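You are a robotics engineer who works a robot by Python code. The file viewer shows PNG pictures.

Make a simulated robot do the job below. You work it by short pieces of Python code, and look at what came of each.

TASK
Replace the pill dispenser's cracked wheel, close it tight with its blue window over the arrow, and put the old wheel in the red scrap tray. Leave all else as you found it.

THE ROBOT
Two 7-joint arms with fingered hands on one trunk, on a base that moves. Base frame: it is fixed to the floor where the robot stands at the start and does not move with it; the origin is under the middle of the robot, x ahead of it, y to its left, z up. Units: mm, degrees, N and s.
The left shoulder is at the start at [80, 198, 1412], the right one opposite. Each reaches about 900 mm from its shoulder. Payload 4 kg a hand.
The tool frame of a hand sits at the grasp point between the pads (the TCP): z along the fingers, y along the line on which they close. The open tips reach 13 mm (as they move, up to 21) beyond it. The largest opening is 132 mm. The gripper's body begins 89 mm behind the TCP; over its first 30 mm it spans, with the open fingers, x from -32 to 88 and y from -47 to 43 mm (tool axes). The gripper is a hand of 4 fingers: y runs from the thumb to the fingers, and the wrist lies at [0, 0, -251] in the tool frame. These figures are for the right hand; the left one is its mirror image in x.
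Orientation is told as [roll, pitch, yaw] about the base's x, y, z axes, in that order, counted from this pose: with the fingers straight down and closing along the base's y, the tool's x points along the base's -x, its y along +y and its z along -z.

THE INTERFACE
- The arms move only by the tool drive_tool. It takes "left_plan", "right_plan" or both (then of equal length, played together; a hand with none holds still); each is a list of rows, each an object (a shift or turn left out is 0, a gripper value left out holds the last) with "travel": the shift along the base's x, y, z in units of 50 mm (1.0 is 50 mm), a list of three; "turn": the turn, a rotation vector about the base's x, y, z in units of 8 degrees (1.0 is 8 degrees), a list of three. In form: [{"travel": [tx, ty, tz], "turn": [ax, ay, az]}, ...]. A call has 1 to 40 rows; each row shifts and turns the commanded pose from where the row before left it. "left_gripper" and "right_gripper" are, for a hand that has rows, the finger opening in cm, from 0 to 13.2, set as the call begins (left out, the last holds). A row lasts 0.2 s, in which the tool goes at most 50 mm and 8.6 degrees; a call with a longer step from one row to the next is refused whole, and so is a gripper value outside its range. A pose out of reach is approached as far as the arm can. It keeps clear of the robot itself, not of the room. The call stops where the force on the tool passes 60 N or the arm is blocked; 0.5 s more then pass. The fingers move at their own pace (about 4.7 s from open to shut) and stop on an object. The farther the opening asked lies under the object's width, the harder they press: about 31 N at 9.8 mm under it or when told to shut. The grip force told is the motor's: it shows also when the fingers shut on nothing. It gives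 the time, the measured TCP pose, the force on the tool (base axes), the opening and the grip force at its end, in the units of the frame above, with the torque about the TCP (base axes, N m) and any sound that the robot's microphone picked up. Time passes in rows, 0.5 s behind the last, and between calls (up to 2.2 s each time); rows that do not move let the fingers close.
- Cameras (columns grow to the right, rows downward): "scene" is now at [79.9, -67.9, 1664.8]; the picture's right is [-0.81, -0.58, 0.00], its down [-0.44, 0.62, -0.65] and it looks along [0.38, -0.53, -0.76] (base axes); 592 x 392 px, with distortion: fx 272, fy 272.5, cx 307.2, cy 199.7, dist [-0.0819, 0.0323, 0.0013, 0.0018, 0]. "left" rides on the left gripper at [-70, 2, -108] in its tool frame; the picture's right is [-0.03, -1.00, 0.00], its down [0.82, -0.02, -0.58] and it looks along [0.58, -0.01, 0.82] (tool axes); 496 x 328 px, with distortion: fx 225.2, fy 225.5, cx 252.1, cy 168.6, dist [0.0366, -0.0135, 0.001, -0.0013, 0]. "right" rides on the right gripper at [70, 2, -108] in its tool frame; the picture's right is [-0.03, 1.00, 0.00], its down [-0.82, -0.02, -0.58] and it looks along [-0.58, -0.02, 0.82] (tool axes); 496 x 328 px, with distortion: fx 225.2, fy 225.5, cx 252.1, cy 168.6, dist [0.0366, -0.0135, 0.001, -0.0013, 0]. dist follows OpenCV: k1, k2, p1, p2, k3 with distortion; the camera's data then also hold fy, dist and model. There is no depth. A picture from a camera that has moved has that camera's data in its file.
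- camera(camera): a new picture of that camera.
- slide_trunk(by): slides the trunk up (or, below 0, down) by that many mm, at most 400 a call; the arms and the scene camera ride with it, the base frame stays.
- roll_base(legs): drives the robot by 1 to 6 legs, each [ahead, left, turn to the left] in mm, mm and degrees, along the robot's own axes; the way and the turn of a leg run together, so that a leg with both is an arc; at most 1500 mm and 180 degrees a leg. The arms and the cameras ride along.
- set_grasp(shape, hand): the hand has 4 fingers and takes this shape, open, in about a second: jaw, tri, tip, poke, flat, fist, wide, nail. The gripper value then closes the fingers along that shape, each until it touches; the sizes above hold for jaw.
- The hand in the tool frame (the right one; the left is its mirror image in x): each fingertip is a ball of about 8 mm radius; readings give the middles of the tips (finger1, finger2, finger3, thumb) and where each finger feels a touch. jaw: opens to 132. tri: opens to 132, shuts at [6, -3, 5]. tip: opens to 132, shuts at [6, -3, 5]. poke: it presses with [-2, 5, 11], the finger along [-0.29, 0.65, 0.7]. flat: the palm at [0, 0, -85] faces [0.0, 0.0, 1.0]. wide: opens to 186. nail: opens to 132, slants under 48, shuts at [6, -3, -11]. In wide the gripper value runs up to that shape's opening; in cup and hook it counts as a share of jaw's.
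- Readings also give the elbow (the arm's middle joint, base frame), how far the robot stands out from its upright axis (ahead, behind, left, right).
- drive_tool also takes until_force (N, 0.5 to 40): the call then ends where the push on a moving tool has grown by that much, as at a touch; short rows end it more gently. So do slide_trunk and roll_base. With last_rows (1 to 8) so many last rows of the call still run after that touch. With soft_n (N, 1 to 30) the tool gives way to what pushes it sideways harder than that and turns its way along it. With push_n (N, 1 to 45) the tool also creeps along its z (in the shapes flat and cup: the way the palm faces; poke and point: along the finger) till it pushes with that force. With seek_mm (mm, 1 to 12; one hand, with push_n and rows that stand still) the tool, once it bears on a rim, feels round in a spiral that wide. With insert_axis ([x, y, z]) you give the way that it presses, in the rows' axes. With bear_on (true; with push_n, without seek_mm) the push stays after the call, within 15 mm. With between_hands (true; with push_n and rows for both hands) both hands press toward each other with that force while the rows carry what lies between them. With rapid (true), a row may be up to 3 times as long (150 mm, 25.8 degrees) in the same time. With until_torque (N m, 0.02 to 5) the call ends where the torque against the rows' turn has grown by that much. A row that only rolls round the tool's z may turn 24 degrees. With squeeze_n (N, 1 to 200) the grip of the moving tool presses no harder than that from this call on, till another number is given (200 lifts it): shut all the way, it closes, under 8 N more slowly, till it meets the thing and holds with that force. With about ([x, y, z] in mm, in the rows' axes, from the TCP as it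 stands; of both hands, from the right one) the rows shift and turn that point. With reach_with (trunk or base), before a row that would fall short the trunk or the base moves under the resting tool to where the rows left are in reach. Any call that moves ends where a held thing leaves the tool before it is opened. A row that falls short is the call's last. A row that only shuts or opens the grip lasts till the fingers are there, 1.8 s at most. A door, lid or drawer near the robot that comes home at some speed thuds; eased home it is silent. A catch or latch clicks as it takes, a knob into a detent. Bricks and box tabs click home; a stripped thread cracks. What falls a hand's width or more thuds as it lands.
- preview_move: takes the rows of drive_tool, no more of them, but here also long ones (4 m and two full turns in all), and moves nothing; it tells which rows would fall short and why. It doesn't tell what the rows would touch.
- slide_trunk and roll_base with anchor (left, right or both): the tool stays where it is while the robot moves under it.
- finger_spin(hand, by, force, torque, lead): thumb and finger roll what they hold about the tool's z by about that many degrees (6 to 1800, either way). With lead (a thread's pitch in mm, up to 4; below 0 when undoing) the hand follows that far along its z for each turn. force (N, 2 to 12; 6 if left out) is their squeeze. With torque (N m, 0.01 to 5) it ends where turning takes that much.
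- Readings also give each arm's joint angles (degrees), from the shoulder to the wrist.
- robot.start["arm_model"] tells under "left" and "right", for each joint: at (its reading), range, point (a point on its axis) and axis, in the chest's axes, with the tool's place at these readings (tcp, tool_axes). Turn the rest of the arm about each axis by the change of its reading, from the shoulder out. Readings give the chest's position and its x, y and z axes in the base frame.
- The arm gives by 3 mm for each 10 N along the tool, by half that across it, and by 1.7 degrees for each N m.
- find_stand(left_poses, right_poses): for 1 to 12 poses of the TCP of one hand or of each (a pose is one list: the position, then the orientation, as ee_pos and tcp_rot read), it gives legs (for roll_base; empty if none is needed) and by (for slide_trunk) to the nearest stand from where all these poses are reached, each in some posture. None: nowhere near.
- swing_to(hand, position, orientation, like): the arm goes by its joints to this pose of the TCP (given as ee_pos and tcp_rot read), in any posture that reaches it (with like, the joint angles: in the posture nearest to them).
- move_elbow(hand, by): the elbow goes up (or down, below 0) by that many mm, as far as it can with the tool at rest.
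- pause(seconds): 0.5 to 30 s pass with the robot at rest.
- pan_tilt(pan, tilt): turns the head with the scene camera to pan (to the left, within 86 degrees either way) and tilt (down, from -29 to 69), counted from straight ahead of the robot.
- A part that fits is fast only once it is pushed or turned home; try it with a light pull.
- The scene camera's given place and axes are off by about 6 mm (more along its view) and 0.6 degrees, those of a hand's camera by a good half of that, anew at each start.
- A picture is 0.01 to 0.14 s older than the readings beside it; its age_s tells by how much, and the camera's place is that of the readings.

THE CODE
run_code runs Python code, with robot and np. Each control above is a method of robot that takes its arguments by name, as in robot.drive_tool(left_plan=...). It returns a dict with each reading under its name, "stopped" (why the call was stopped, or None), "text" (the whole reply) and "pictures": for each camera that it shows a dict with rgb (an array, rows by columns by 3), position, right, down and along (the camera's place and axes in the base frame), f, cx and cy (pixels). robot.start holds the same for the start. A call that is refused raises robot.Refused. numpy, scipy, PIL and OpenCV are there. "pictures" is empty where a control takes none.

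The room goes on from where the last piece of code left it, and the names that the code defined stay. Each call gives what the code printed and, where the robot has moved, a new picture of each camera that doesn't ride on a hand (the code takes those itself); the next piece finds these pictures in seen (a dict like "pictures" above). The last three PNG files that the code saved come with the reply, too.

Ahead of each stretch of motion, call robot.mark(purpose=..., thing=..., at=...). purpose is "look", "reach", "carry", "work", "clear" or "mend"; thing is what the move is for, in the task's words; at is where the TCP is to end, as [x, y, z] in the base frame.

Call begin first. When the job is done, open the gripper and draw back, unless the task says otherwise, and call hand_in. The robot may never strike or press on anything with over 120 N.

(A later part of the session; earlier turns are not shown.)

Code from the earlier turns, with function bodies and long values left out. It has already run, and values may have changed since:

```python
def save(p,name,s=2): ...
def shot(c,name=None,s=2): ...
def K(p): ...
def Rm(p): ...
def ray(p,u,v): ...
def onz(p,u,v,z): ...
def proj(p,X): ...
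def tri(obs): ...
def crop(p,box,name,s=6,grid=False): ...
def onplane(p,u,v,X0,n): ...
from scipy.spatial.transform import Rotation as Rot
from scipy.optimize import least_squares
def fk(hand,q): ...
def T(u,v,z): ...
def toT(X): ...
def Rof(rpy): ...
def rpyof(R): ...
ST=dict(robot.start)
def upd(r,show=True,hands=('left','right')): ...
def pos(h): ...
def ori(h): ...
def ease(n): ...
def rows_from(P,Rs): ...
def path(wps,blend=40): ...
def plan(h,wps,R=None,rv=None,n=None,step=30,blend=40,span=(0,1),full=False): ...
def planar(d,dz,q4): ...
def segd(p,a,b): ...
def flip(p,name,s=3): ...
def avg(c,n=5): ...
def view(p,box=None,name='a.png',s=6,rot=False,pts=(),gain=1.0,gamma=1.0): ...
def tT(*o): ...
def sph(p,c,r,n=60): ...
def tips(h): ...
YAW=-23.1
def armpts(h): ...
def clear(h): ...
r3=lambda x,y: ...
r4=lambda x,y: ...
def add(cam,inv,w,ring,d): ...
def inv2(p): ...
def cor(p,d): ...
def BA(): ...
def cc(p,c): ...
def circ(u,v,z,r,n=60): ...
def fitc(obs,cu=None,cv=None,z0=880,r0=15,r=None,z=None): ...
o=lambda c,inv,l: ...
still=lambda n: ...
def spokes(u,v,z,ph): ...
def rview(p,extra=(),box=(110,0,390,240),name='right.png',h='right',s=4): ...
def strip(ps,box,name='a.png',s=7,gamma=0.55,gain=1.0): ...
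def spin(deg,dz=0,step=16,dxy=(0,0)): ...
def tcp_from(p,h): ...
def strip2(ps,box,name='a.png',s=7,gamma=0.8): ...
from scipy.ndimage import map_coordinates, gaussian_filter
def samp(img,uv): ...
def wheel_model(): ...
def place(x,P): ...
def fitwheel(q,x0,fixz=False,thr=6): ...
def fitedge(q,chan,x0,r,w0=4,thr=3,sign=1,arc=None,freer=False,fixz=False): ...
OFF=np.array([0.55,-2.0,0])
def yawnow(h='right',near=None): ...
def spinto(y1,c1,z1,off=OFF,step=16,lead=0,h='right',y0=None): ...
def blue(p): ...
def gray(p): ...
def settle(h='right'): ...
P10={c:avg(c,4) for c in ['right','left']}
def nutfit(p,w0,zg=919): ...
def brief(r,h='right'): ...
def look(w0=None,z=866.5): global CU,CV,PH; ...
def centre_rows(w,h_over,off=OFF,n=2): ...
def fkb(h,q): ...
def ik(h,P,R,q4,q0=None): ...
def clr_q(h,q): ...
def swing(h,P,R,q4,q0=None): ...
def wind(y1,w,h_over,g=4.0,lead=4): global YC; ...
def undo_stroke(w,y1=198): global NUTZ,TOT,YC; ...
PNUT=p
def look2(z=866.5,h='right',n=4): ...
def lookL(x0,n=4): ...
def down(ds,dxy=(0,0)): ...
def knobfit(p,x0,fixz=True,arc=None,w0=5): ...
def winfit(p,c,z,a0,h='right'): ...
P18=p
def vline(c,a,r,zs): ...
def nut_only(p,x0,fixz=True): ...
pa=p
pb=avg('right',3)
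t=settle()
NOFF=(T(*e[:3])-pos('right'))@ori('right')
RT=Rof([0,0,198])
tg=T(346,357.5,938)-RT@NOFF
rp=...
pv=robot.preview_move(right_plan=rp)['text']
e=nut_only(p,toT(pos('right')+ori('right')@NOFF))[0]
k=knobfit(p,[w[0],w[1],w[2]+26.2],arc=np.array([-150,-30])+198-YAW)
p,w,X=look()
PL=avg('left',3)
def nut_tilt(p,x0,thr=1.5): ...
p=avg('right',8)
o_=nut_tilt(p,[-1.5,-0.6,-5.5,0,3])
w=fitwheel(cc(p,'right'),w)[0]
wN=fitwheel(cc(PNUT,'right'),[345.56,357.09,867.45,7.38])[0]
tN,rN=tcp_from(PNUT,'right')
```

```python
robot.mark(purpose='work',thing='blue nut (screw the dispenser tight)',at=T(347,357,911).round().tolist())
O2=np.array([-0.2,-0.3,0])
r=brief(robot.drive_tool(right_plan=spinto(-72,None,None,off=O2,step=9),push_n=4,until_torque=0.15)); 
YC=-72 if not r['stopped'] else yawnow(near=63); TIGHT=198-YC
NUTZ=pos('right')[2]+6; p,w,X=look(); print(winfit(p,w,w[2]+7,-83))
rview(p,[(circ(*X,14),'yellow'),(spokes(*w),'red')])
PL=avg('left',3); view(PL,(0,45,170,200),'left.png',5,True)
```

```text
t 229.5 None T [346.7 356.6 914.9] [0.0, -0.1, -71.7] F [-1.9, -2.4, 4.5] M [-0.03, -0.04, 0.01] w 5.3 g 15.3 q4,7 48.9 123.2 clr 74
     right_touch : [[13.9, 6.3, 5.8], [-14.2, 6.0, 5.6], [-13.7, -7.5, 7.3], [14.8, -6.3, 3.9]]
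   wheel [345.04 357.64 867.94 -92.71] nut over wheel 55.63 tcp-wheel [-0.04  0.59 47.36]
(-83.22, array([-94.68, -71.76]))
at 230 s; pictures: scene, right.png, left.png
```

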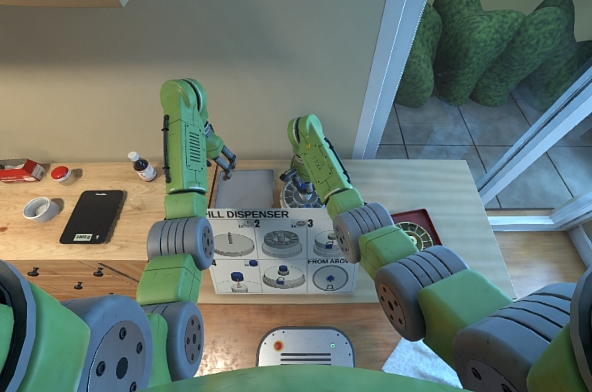

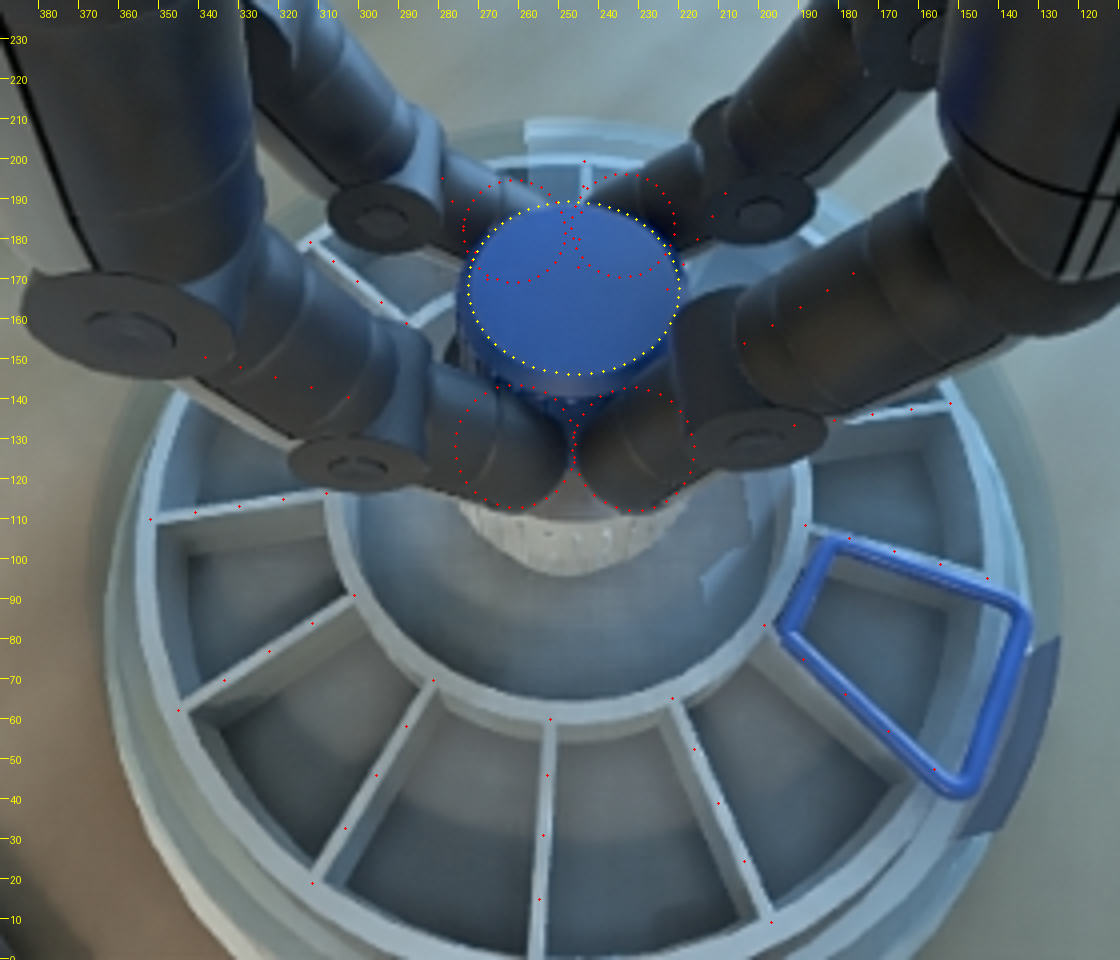

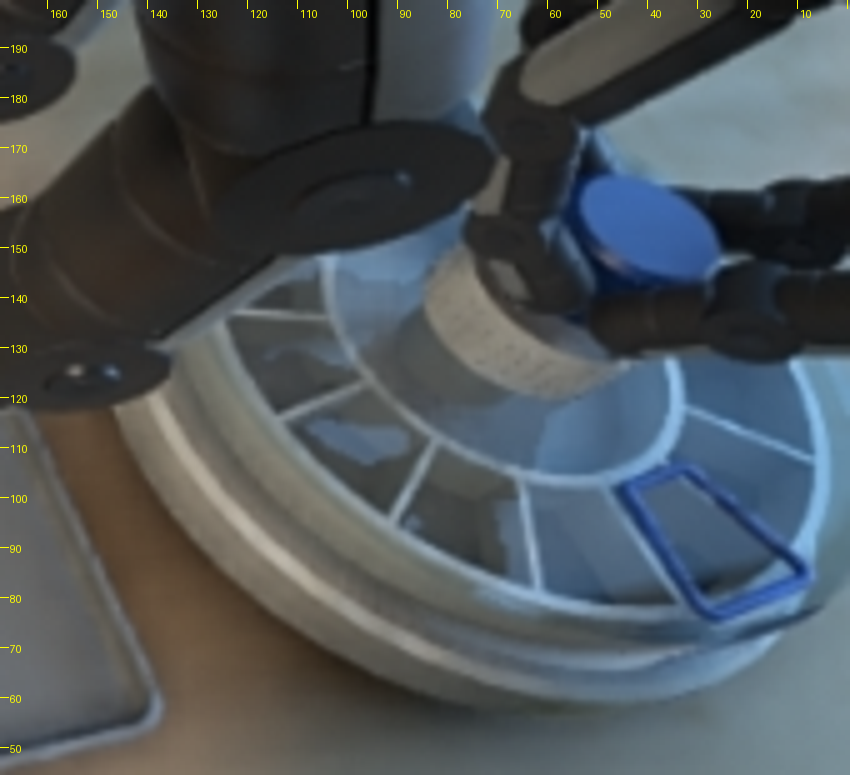

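```python
def tight_stroke(w,y1=-72,tq=0.15):
    global YC,TIGHT,NUTZ
    rows=centre_rows(w,pos('right')[2]-w[2],OFF*0.8,1)
    if np.linalg.norm(rows[0]['travel'])*50<1.5: rows=still(1)
    brief(robot.drive_tool(right_plan=rows,right_gripper=0,squeeze_n=15)); settle()
    y0=YC; r=brief(robot.drive_tool(right_plan=spinto(y1,None,None,step=10),push_n=4,until_torque=tq))
    YC=y1 if not r['stopped'] else yawnow(near=63); TIGHT+=y0-YC
    return r
for i in range(2):
    w0=w.copy(); NUTZ=866.3+X[2]-w[2]
    r=wind(196,w,48,lead=5); p,w,X=look()
    if r['stopped'] or np.abs(w-w0).max()>5: break
    r=tight_stroke(w); p,w,X=look(); print('==',TIGHT,winfit(p,w,w[2]+7,-83))
    if r['stopped'] or clear('right')<55: break
rview(p,[(circ(*X,14),'yellow'),(spokes(*w),'red')])
PL=avg('left',3); view(PL,(0,45,170,200),'left.png',5,True)
```

```text
t 238.0 None T [346.8 356.5 911.7] [0.1, -0.1, -164.4] F [-0.8, 0.1, 0.5] M [0.0, 0.0, 0.0] w 40.4 g 0.1 q4,7 30.6 -140.9 clr 87
   wheel [345.38 357.88 867.58 -92.61] nut over wheel 54.59 tcp-wheel [ 0.58  1.01 45.1 ]
   corr [ 0.9 -0.4  0. ]
t 240.8 None T [346.9 355.9 911.1] [0.1, -0.2, -164.5] F [0.46, -0.02, 0.01] M [0.02, -0.01, 0.01] w 5.4 g 15.3 q4,7 30.8 -140.9 clr 87
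     right_touch : [[14.3, 5.6, 4.9], [-13.9, 5.8, 3.7], [-14.2, -7.9, 3.8], [14.9, -5.4, 4.5]]
t 246.7 None T [345.2 356.5 908.9] [-0.1, 0.1, -72.1] F [-2.9, -3.5, 2.9] M [-0.02, 0.06, 0.08] w 4.7 g 14.5 q4,7 47.6 124.3 clr 73
     right_touch : [[14.7, 4.8, 4.7], [-14.5, 6.2, 4.3], [-14.1, -8.5, 4.5], [15.1, -7.0, 4.7]]
   wheel [345.81 356.78 867.49 -92.64] nut over wheel 53.76 tcp-wheel [-0.88  0.93 42.53]
== 538 (-83.35, array([-94.8, -71.9]))
t 255.9 None T [346.6 355.2 913.3] [0.2, 0.2, -163.8] F [0.5, 0.3, 0.7] M [-0.01, -0.04, 0.02] w 42.1 g 0.1 q4,7 30.9 -141.3 clr 86
   wheel [344.65 356.06 867.78 -92.68] nut over wheel 53.9 tcp-wheel [-0.62  0.88 46.03]
   corr [ 2.2 -0.2  0. ]
t 256.6 None T [348.8 356.7 913.3] [0.2, 0.2, -163.9] F [0.2, 0.8, 0.8] M [0.0, 0.0, -0.01] w 29.8 g 0.0 q4,7 30.9 -141.5 clr 87
t 263.6 stopped in row 27 (right hand): the torque grew by the amount asked; the commanded pose is now the measured one T [346.2 358.7 906.9] [-0.4, 0.3, -70.7] F [-0.3, 0.4, 1.2] M [-0.02, 0.07, -0.04] w 10.7 g 14.6 q4,7 46.9 122.9 clr 72
     right_touch : [[13.4, 4.9, 4.9], [-13.9, 4.8, 5.1], [-15.4, -7.7, 5.4], [15.6, -14.0, 11.7]]
     stopped in row 27 (right hand) : the torque grew by the amount asked; the commanded pose is now the measured one
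   wheel [346.3  356.69 867.82 -92.78] nut over wheel 53.63 tcp-wheel [-0.82  1.7  40.78]
== 804.7 (nan, array([   nan, -67.52]))
at 264 s; pictures: scene, right.png, left.png
```

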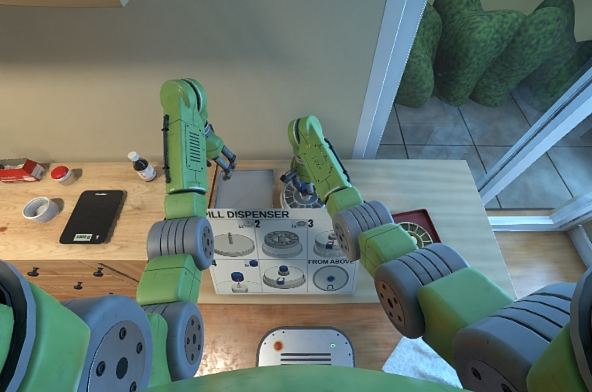

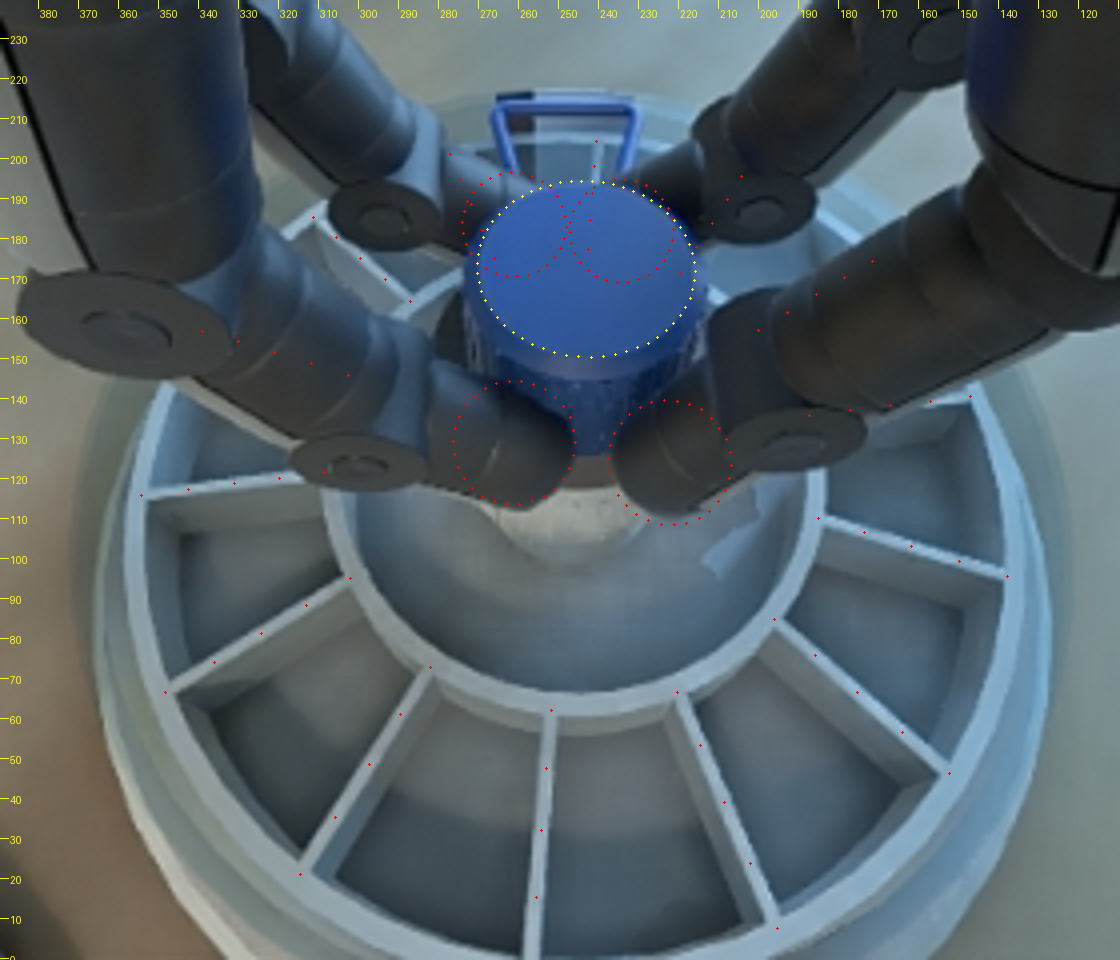

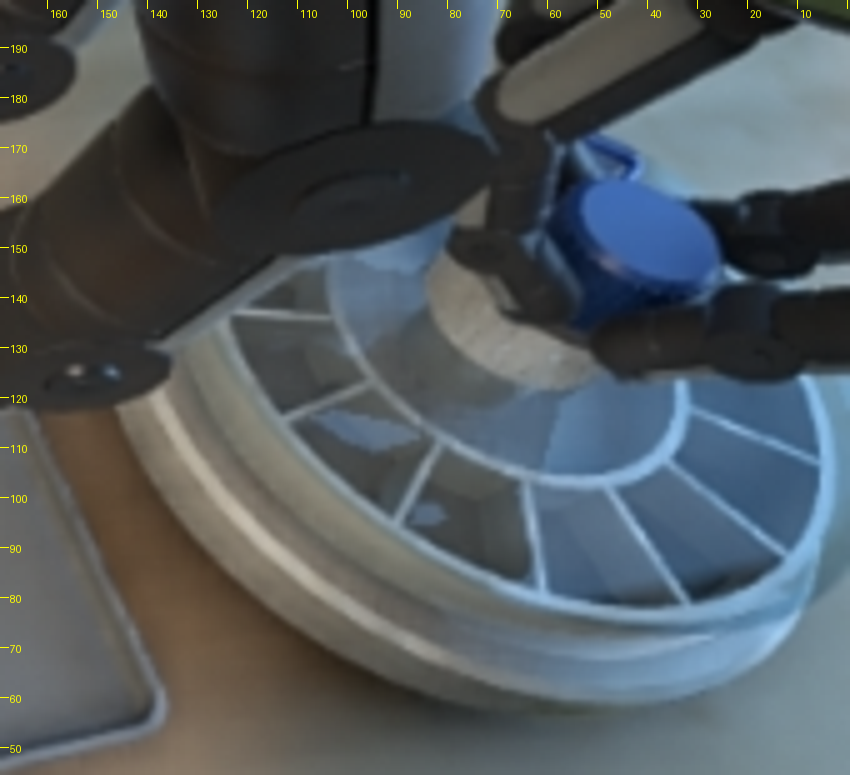

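```python
print(winfit(p,w,w[2]+7,45))
robot.mark(purpose='mend',thing='lid (turn the blue window back over the arrow)',at=T(346,357,890).round().tolist())
brief(robot.drive_tool(right_plan=still(1),right_gripper=5.2))
p,w,X=look(); print(winfit(p,w,w[2]+7,45))
rp=plan('right',[T(w[0],w[1],w[2]+23.3)-ori('right')@np.array([0,-1.2,0])],R=Rof([0,0,-71]),n=5)
brief(robot.drive_tool(right_plan=rp,until_force=4)); YC=-71
p,w=look2(); print(winfit(p,w,w[2]+7,45))
rview(p,[(circ(w[0],w[1],w[2]+26.2,22.3),'cyan'),(spokes(*w),'red')],box=(110,0,390,260))
```

```text
(41.46, array([30.3 , 52.61]))
t 265.3 None T [346.3 359.  906.9] [-0.3, 0.2, -70.6] F [-0.07, -0.13, 0.54] M [-0.01, -0.03, 0.01] w 52.4 g 0.0 q4,7 47.1 122.9 clr 72
   wheel [346.1  356.12 865.52 -92.98] nut over wheel 53.77 tcp-wheel [-0.8   2.   41.05]
(41.58, array([30.36, 52.79]))
t 266.8 None T [346.7 356.3 889.8] [-0.3, 0.2, -71.1] F [0.1, -0.1, -0.3] M [-0.01, -0.03, -0.03] w 52.3 g 0.1 q4,7 44.5 125.8 clr 65
   wheel (array([345.53, 356.93, 867.54, -92.97]), 117, 0.36) tcp [344.61 357.37 890.66] tcp-wheel [-0.92  0.44 23.12]
(41.31, array([29.99, 52.62]))
at 267 s; pictures: scene, right.png
```

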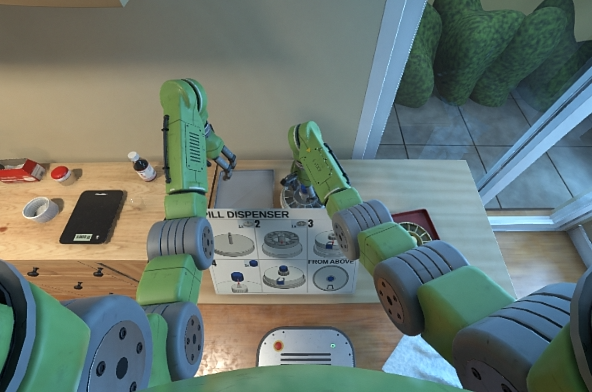

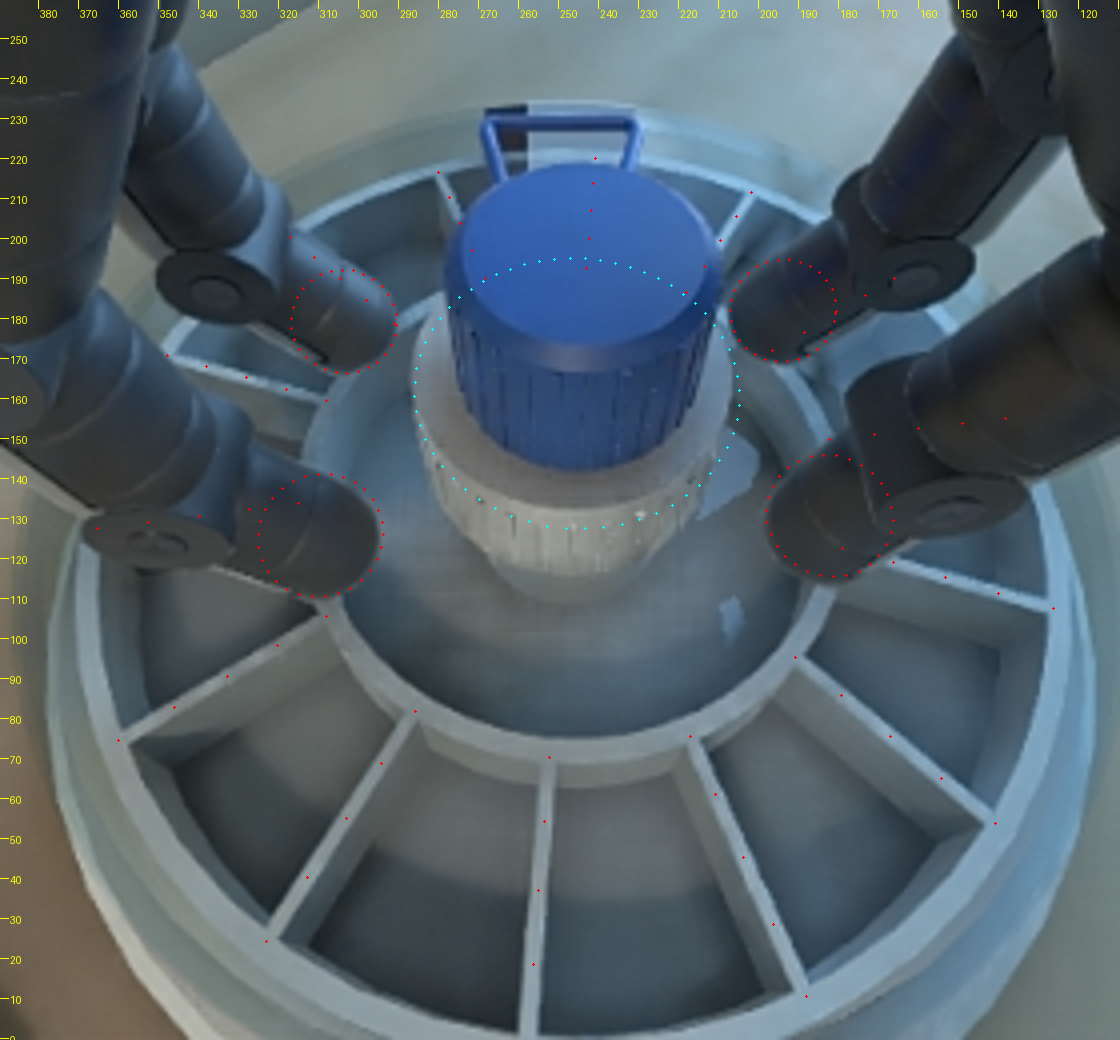

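```python
PLn=avg('left',6); p=avg('right',6)
wl=fitwheel(cc(PLn,'left'),[346.5,357.5,866.3,-93],True)[0]; print(wl)
def lidmodel(w): return [(circ(w[0],w[1],w[2]+26.2,22.3),'cyan'),(circ(w[0],w[1],w[2]+6.5,22.8),'cyan'),(circ(w[0],w[1],w[2]+6,82,160),'yellow'),(circ(w[0],w[1],w[2]-19,82,160),'red')]
LA=view(cc(PLn,'left'),(0,50,160,190),'left.png',8,True,lidmodel(wl),gamma=0.8)
RA=view(cc(p,'right'),(95,0,395,245),'right.png',5,True,lidmodel(w),gamma=0.9)
view(cc(P18,'right'),(95,0,395,245),'a.png',5,True,lidmodel([346.54,356.77,867.53]),gamma=0.9)
```

```text
[346.49 356.61 866.3  -93.15]
at 267 s; pictures: left.png, right.png, a.png
```

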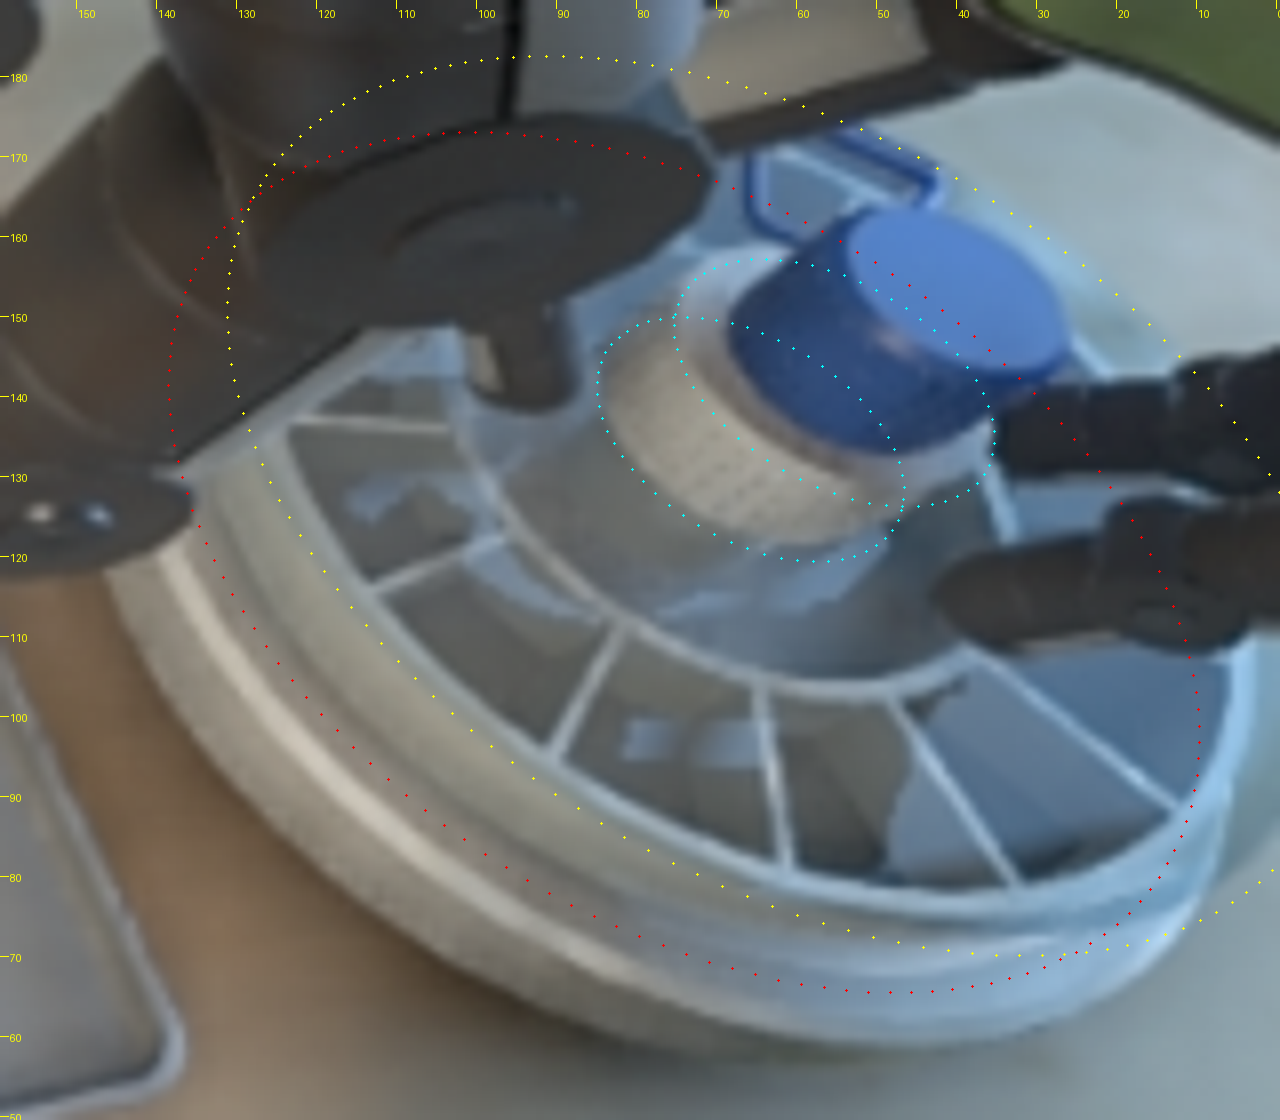

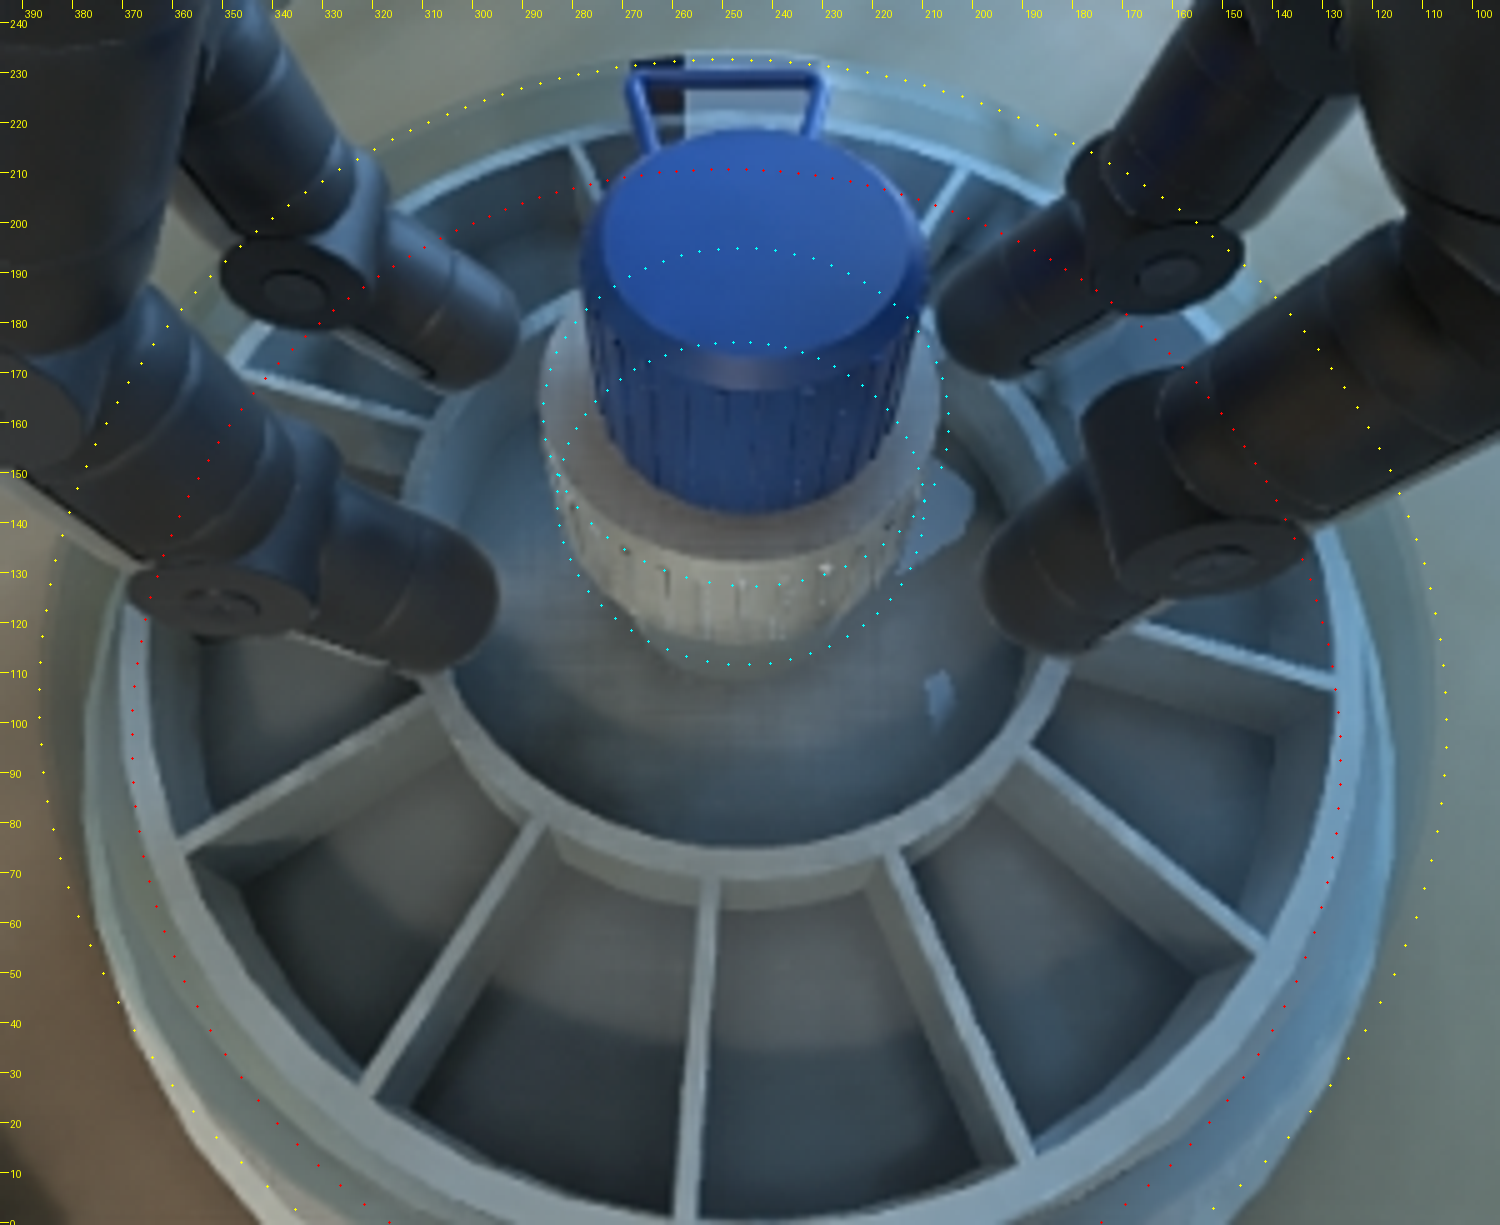

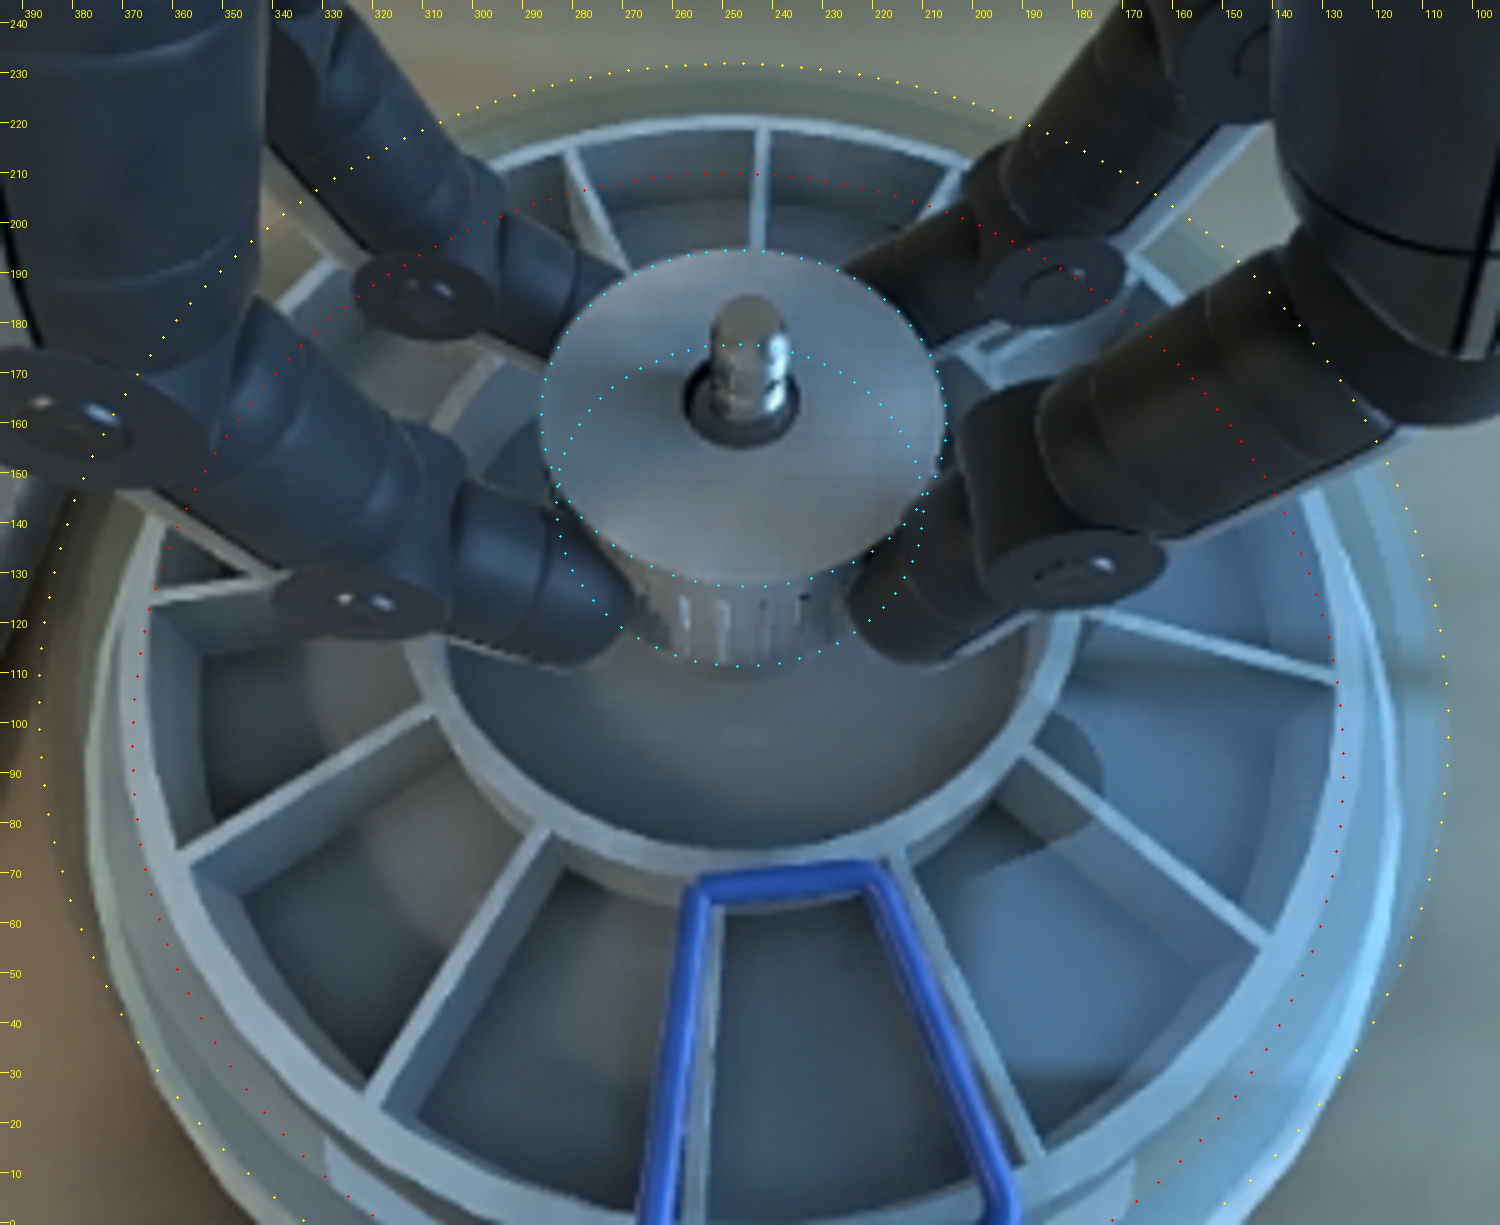

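```python
brief(robot.drive_tool(right_plan=still(1),right_gripper=0,squeeze_n=15))
p,w=look2(); k=knobfit(p,[w[0],w[1],w[2]+26.2],arc=np.array([-200,20])+YC-YAW,w0=3); a=winfit(p,w,w[2]+7,42); print(k,k[0][:3]-w[:3],a)
rview(p,lidmodel(w)[:2],name='a.png',box=(110,0,390,260))
O3=(T(w[0],w[1],pos('right')[2])-pos('right'))@ori('right'); y1=yawnow()+(276.9-a[0]); print(O3,y1)
if abs(y1-164)<8 and ST['right_gripper_force']>5:
    r=brief(robot.drive_tool(right_plan=spinto(y1,None,None,off=O3,step=8),until_torque=0.25)); YC=y1 if not r['stopped'] else yawnow(near=50)
    p,w=look2(); print(winfit(p,w,w[2]+7,-83))
rview(p,lidmodel(w)[:3],box=(110,0,390,260))
PLn=avg('left',4); wl=fitwheel(cc(PLn,'left'),[346.5,357.5,866.3,-93],True)[0]; print(wl,winfit(PLn,wl,wl[2]+7,-83,'left'))
LA=view(cc(PLn,'left'),(0,50,160,190),'left.png',7,True,lidmodel(wl)[:3],gamma=0.8)
```

```text
t 268.5 None T [346.8 356.6 889.3] [-0.3, 0.3, -71.1] F [-0.15, 0.12, -0.01] M [0.01, 0.01, -0.03] w 25.4 g 10.6 q4,7 44.4 125.8 clr 65
     right_touch : [[15.2, 13.0, 5.1], [-14.7, 15.4, 5.0], [-15.2, -16.9, 5.4], [14.8, -15.2, 4.0]]
   wheel (array([345.46, 356.85, 867.8 , -92.94]), 105, 0.37) tcp [344.73 357.63 890.26] tcp-wheel [-0.73  0.78 22.46]
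(array([345.12, 357.68, 894.  ,  22.3 ]), 50, 0.63) [-0.34  0.83 26.2 ] (41.68, array([30.12, 53.24]))
[-0.06 -1.1   0.  ] 164.03999999999996
t 275.0 None T [348.3 356.9 889.1] [0.1, -0.1, 164.0] F [-0.1, 0.2, -0.6] M [0.01, -0.05, -0.01] w 25.1 g 10.2 q4,7 31.6 -107.4 clr 74
     right_touch : [[15.1, 13.2, 5.4], [-15.4, 16.0, 4.8], [-15.6, -16.2, 4.4], [13.8, -14.8, 4.0]]
   wheel (array([344.66, 356.05, 865.96, -92.88]), 109, 0.38) tcp [345.9  357.41 888.34] tcp-wheel [ 1.24  1.36 22.38]
(-82.27, array([-93.86, -70.68]))
[346.03 357.09 866.3  -92.67] (-82.24, array([-94.21, -70.28]))
at 275 s; pictures: scene, a.png, right.png, left.png
```

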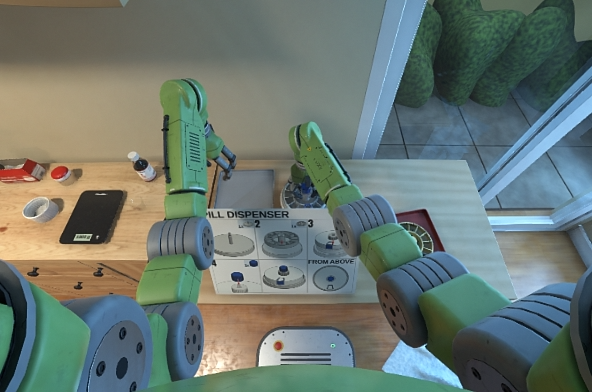

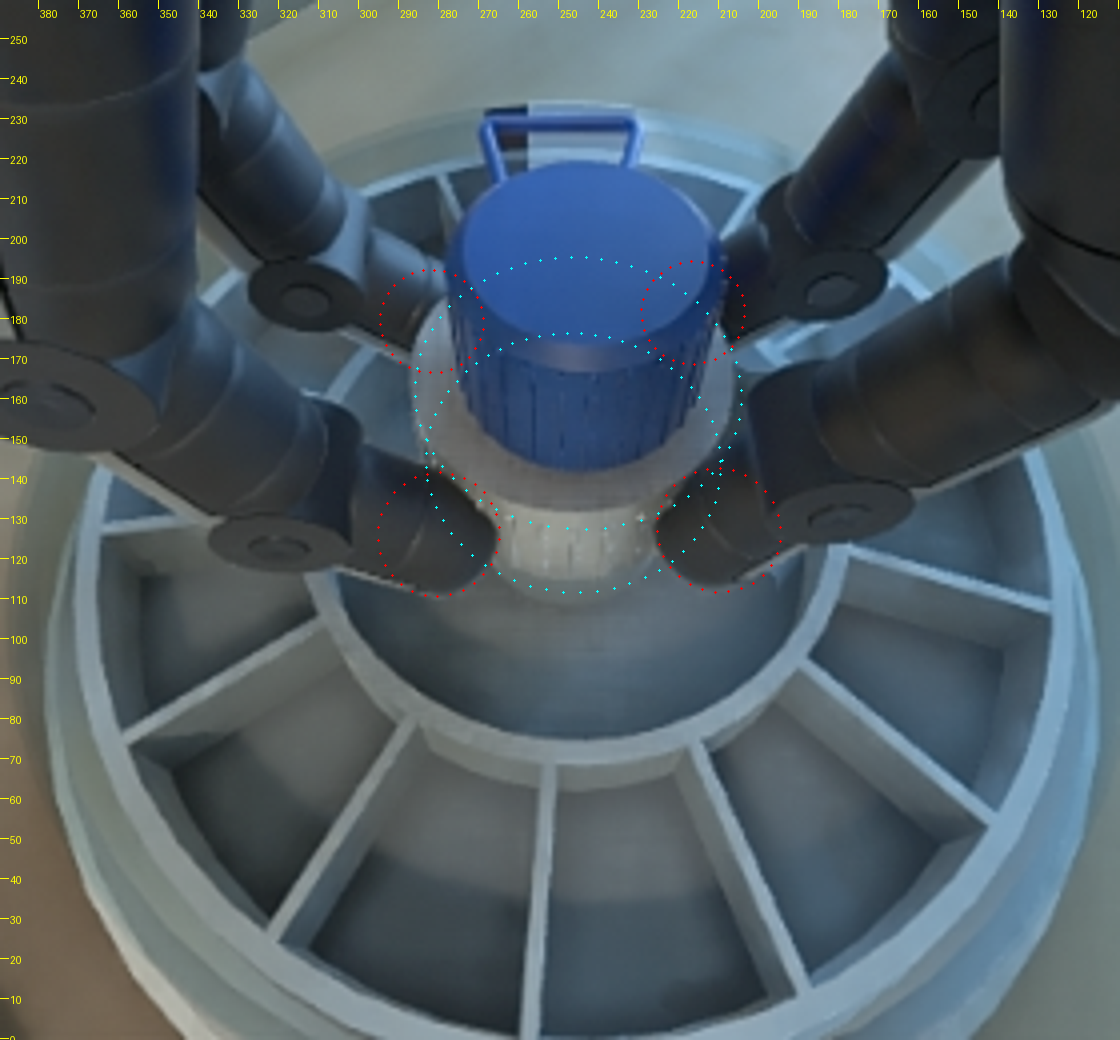

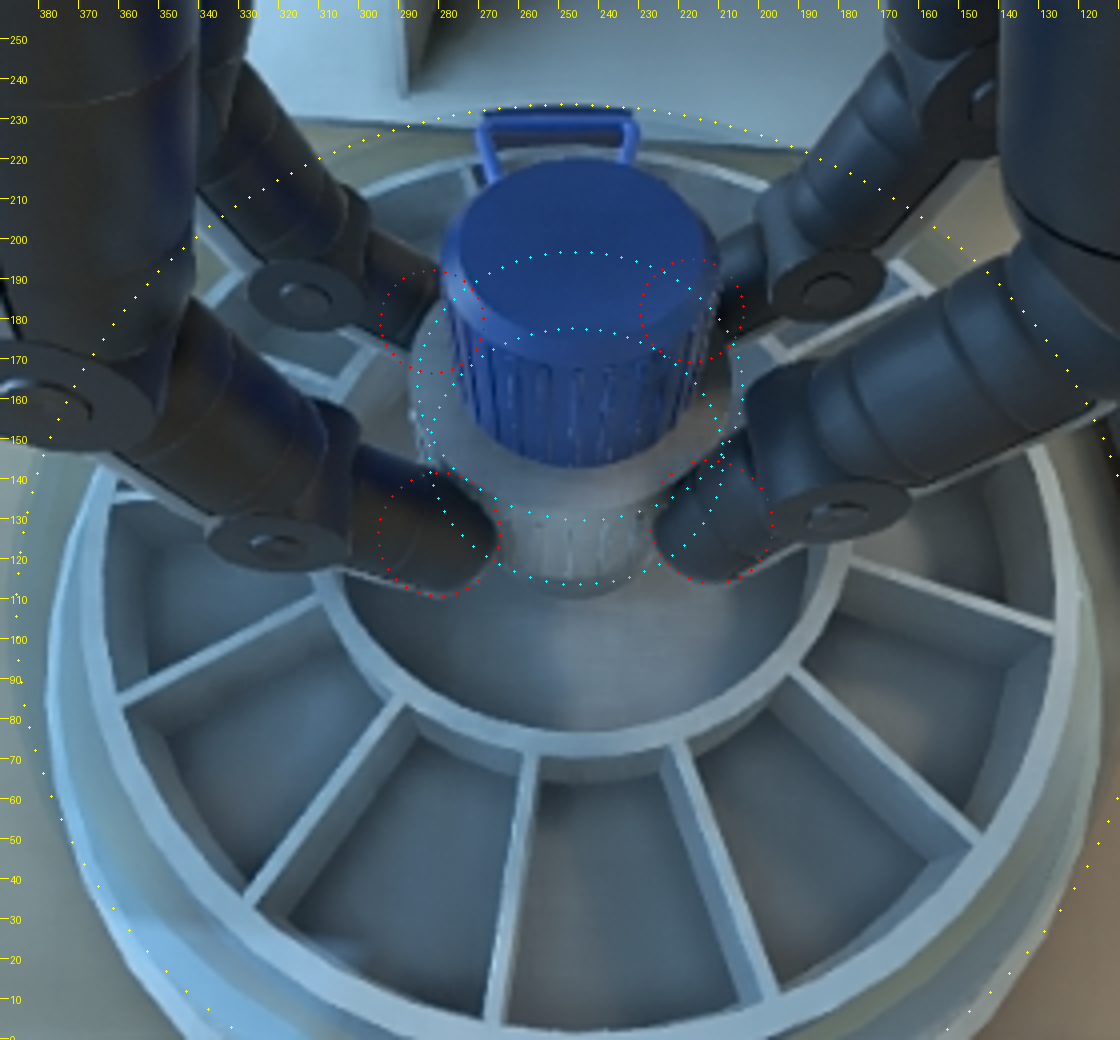

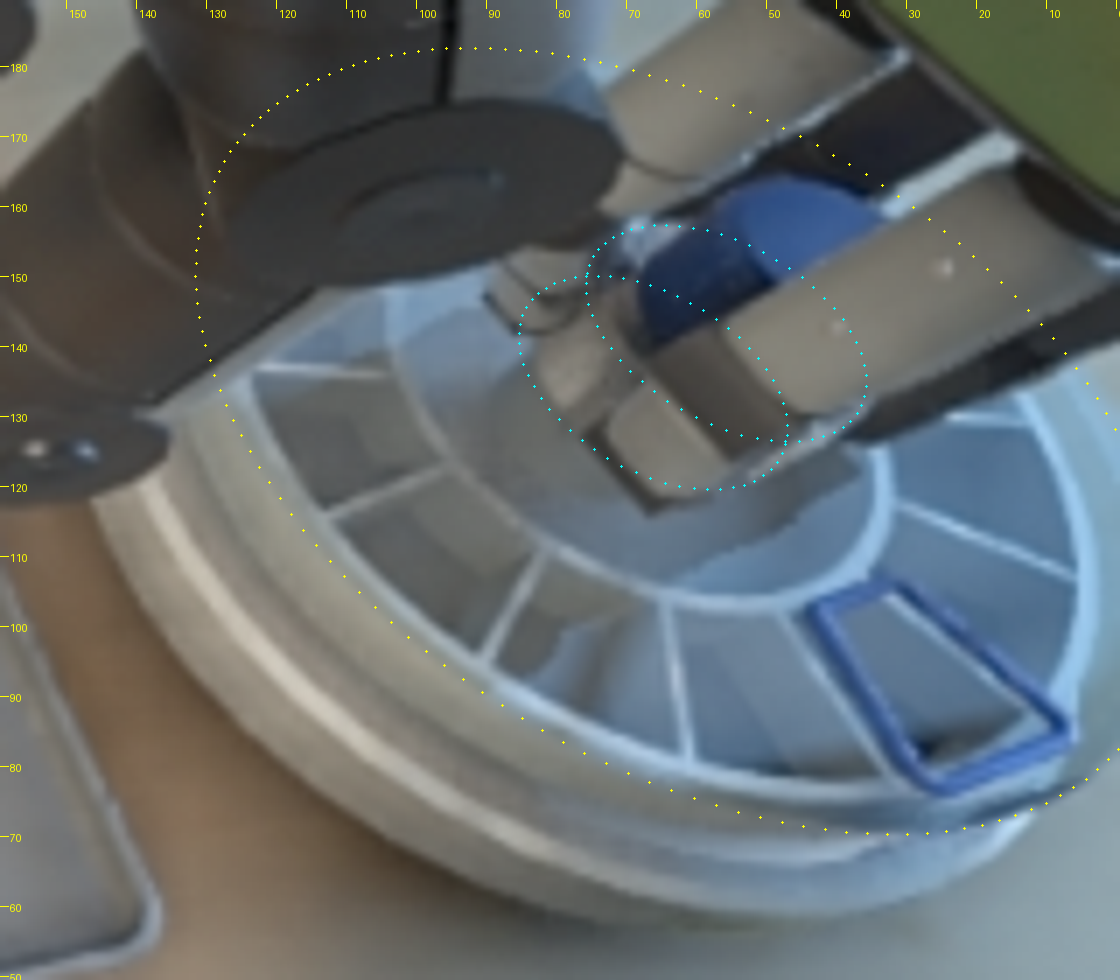

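```python
robot.mark(purpose='work',thing='blue nut (screw the dispenser tight)',at=T(347,357,912).round().tolist())
OFF=np.array([0.2,-1.2,0])
r=wind(196,w,49,g=4.6,lead=4) if False else None
settle(); r=brief(robot.drive_tool(right_plan=spinto(196,w[:2],w[2]+49,off=OFF,step=5,lead=4),right_gripper=4.6)); YC=196
NUTZ=920; p,w,X=look(); print(winfit(p,w,w[2]+7,-83))
rview(p,lidmodel(w)[:3]+[(circ(*X,14),'yellow')])
PLn=avg('left',4); wl=fitwheel(cc(PLn,'left'),[346.5,357.5,866.3,-93],True)[0]; print(wl,winfit(PLn,wl,wl[2]+7,-83,'left'))
LA=view(cc(PLn,'left'),(0,50,160,190),'left.png',7,True,lidmodel(wl)[:3],gamma=0.8)
```

```text
t 278.5 None T [347.1 355.3 916.3] [-0.1, 0.3, -163.9] F [0.8, 0.3, 0.0] M [0.01, 0.02, -0.01] w 47.0 g 0.1 q4,7 31.7 -142.0 clr 87
   wheel [345.9  357.98 866.82 -92.82] nut over wheel 52.78 tcp-wheel [ 0.47  0.15 49.67]
(-79.88, array([-88.52, -71.23]))
[346.14 357.11 866.3  -92.76] (-82.56, array([-94.57, -70.56]))
at 278 s; pictures: scene, right.png, left.png
```

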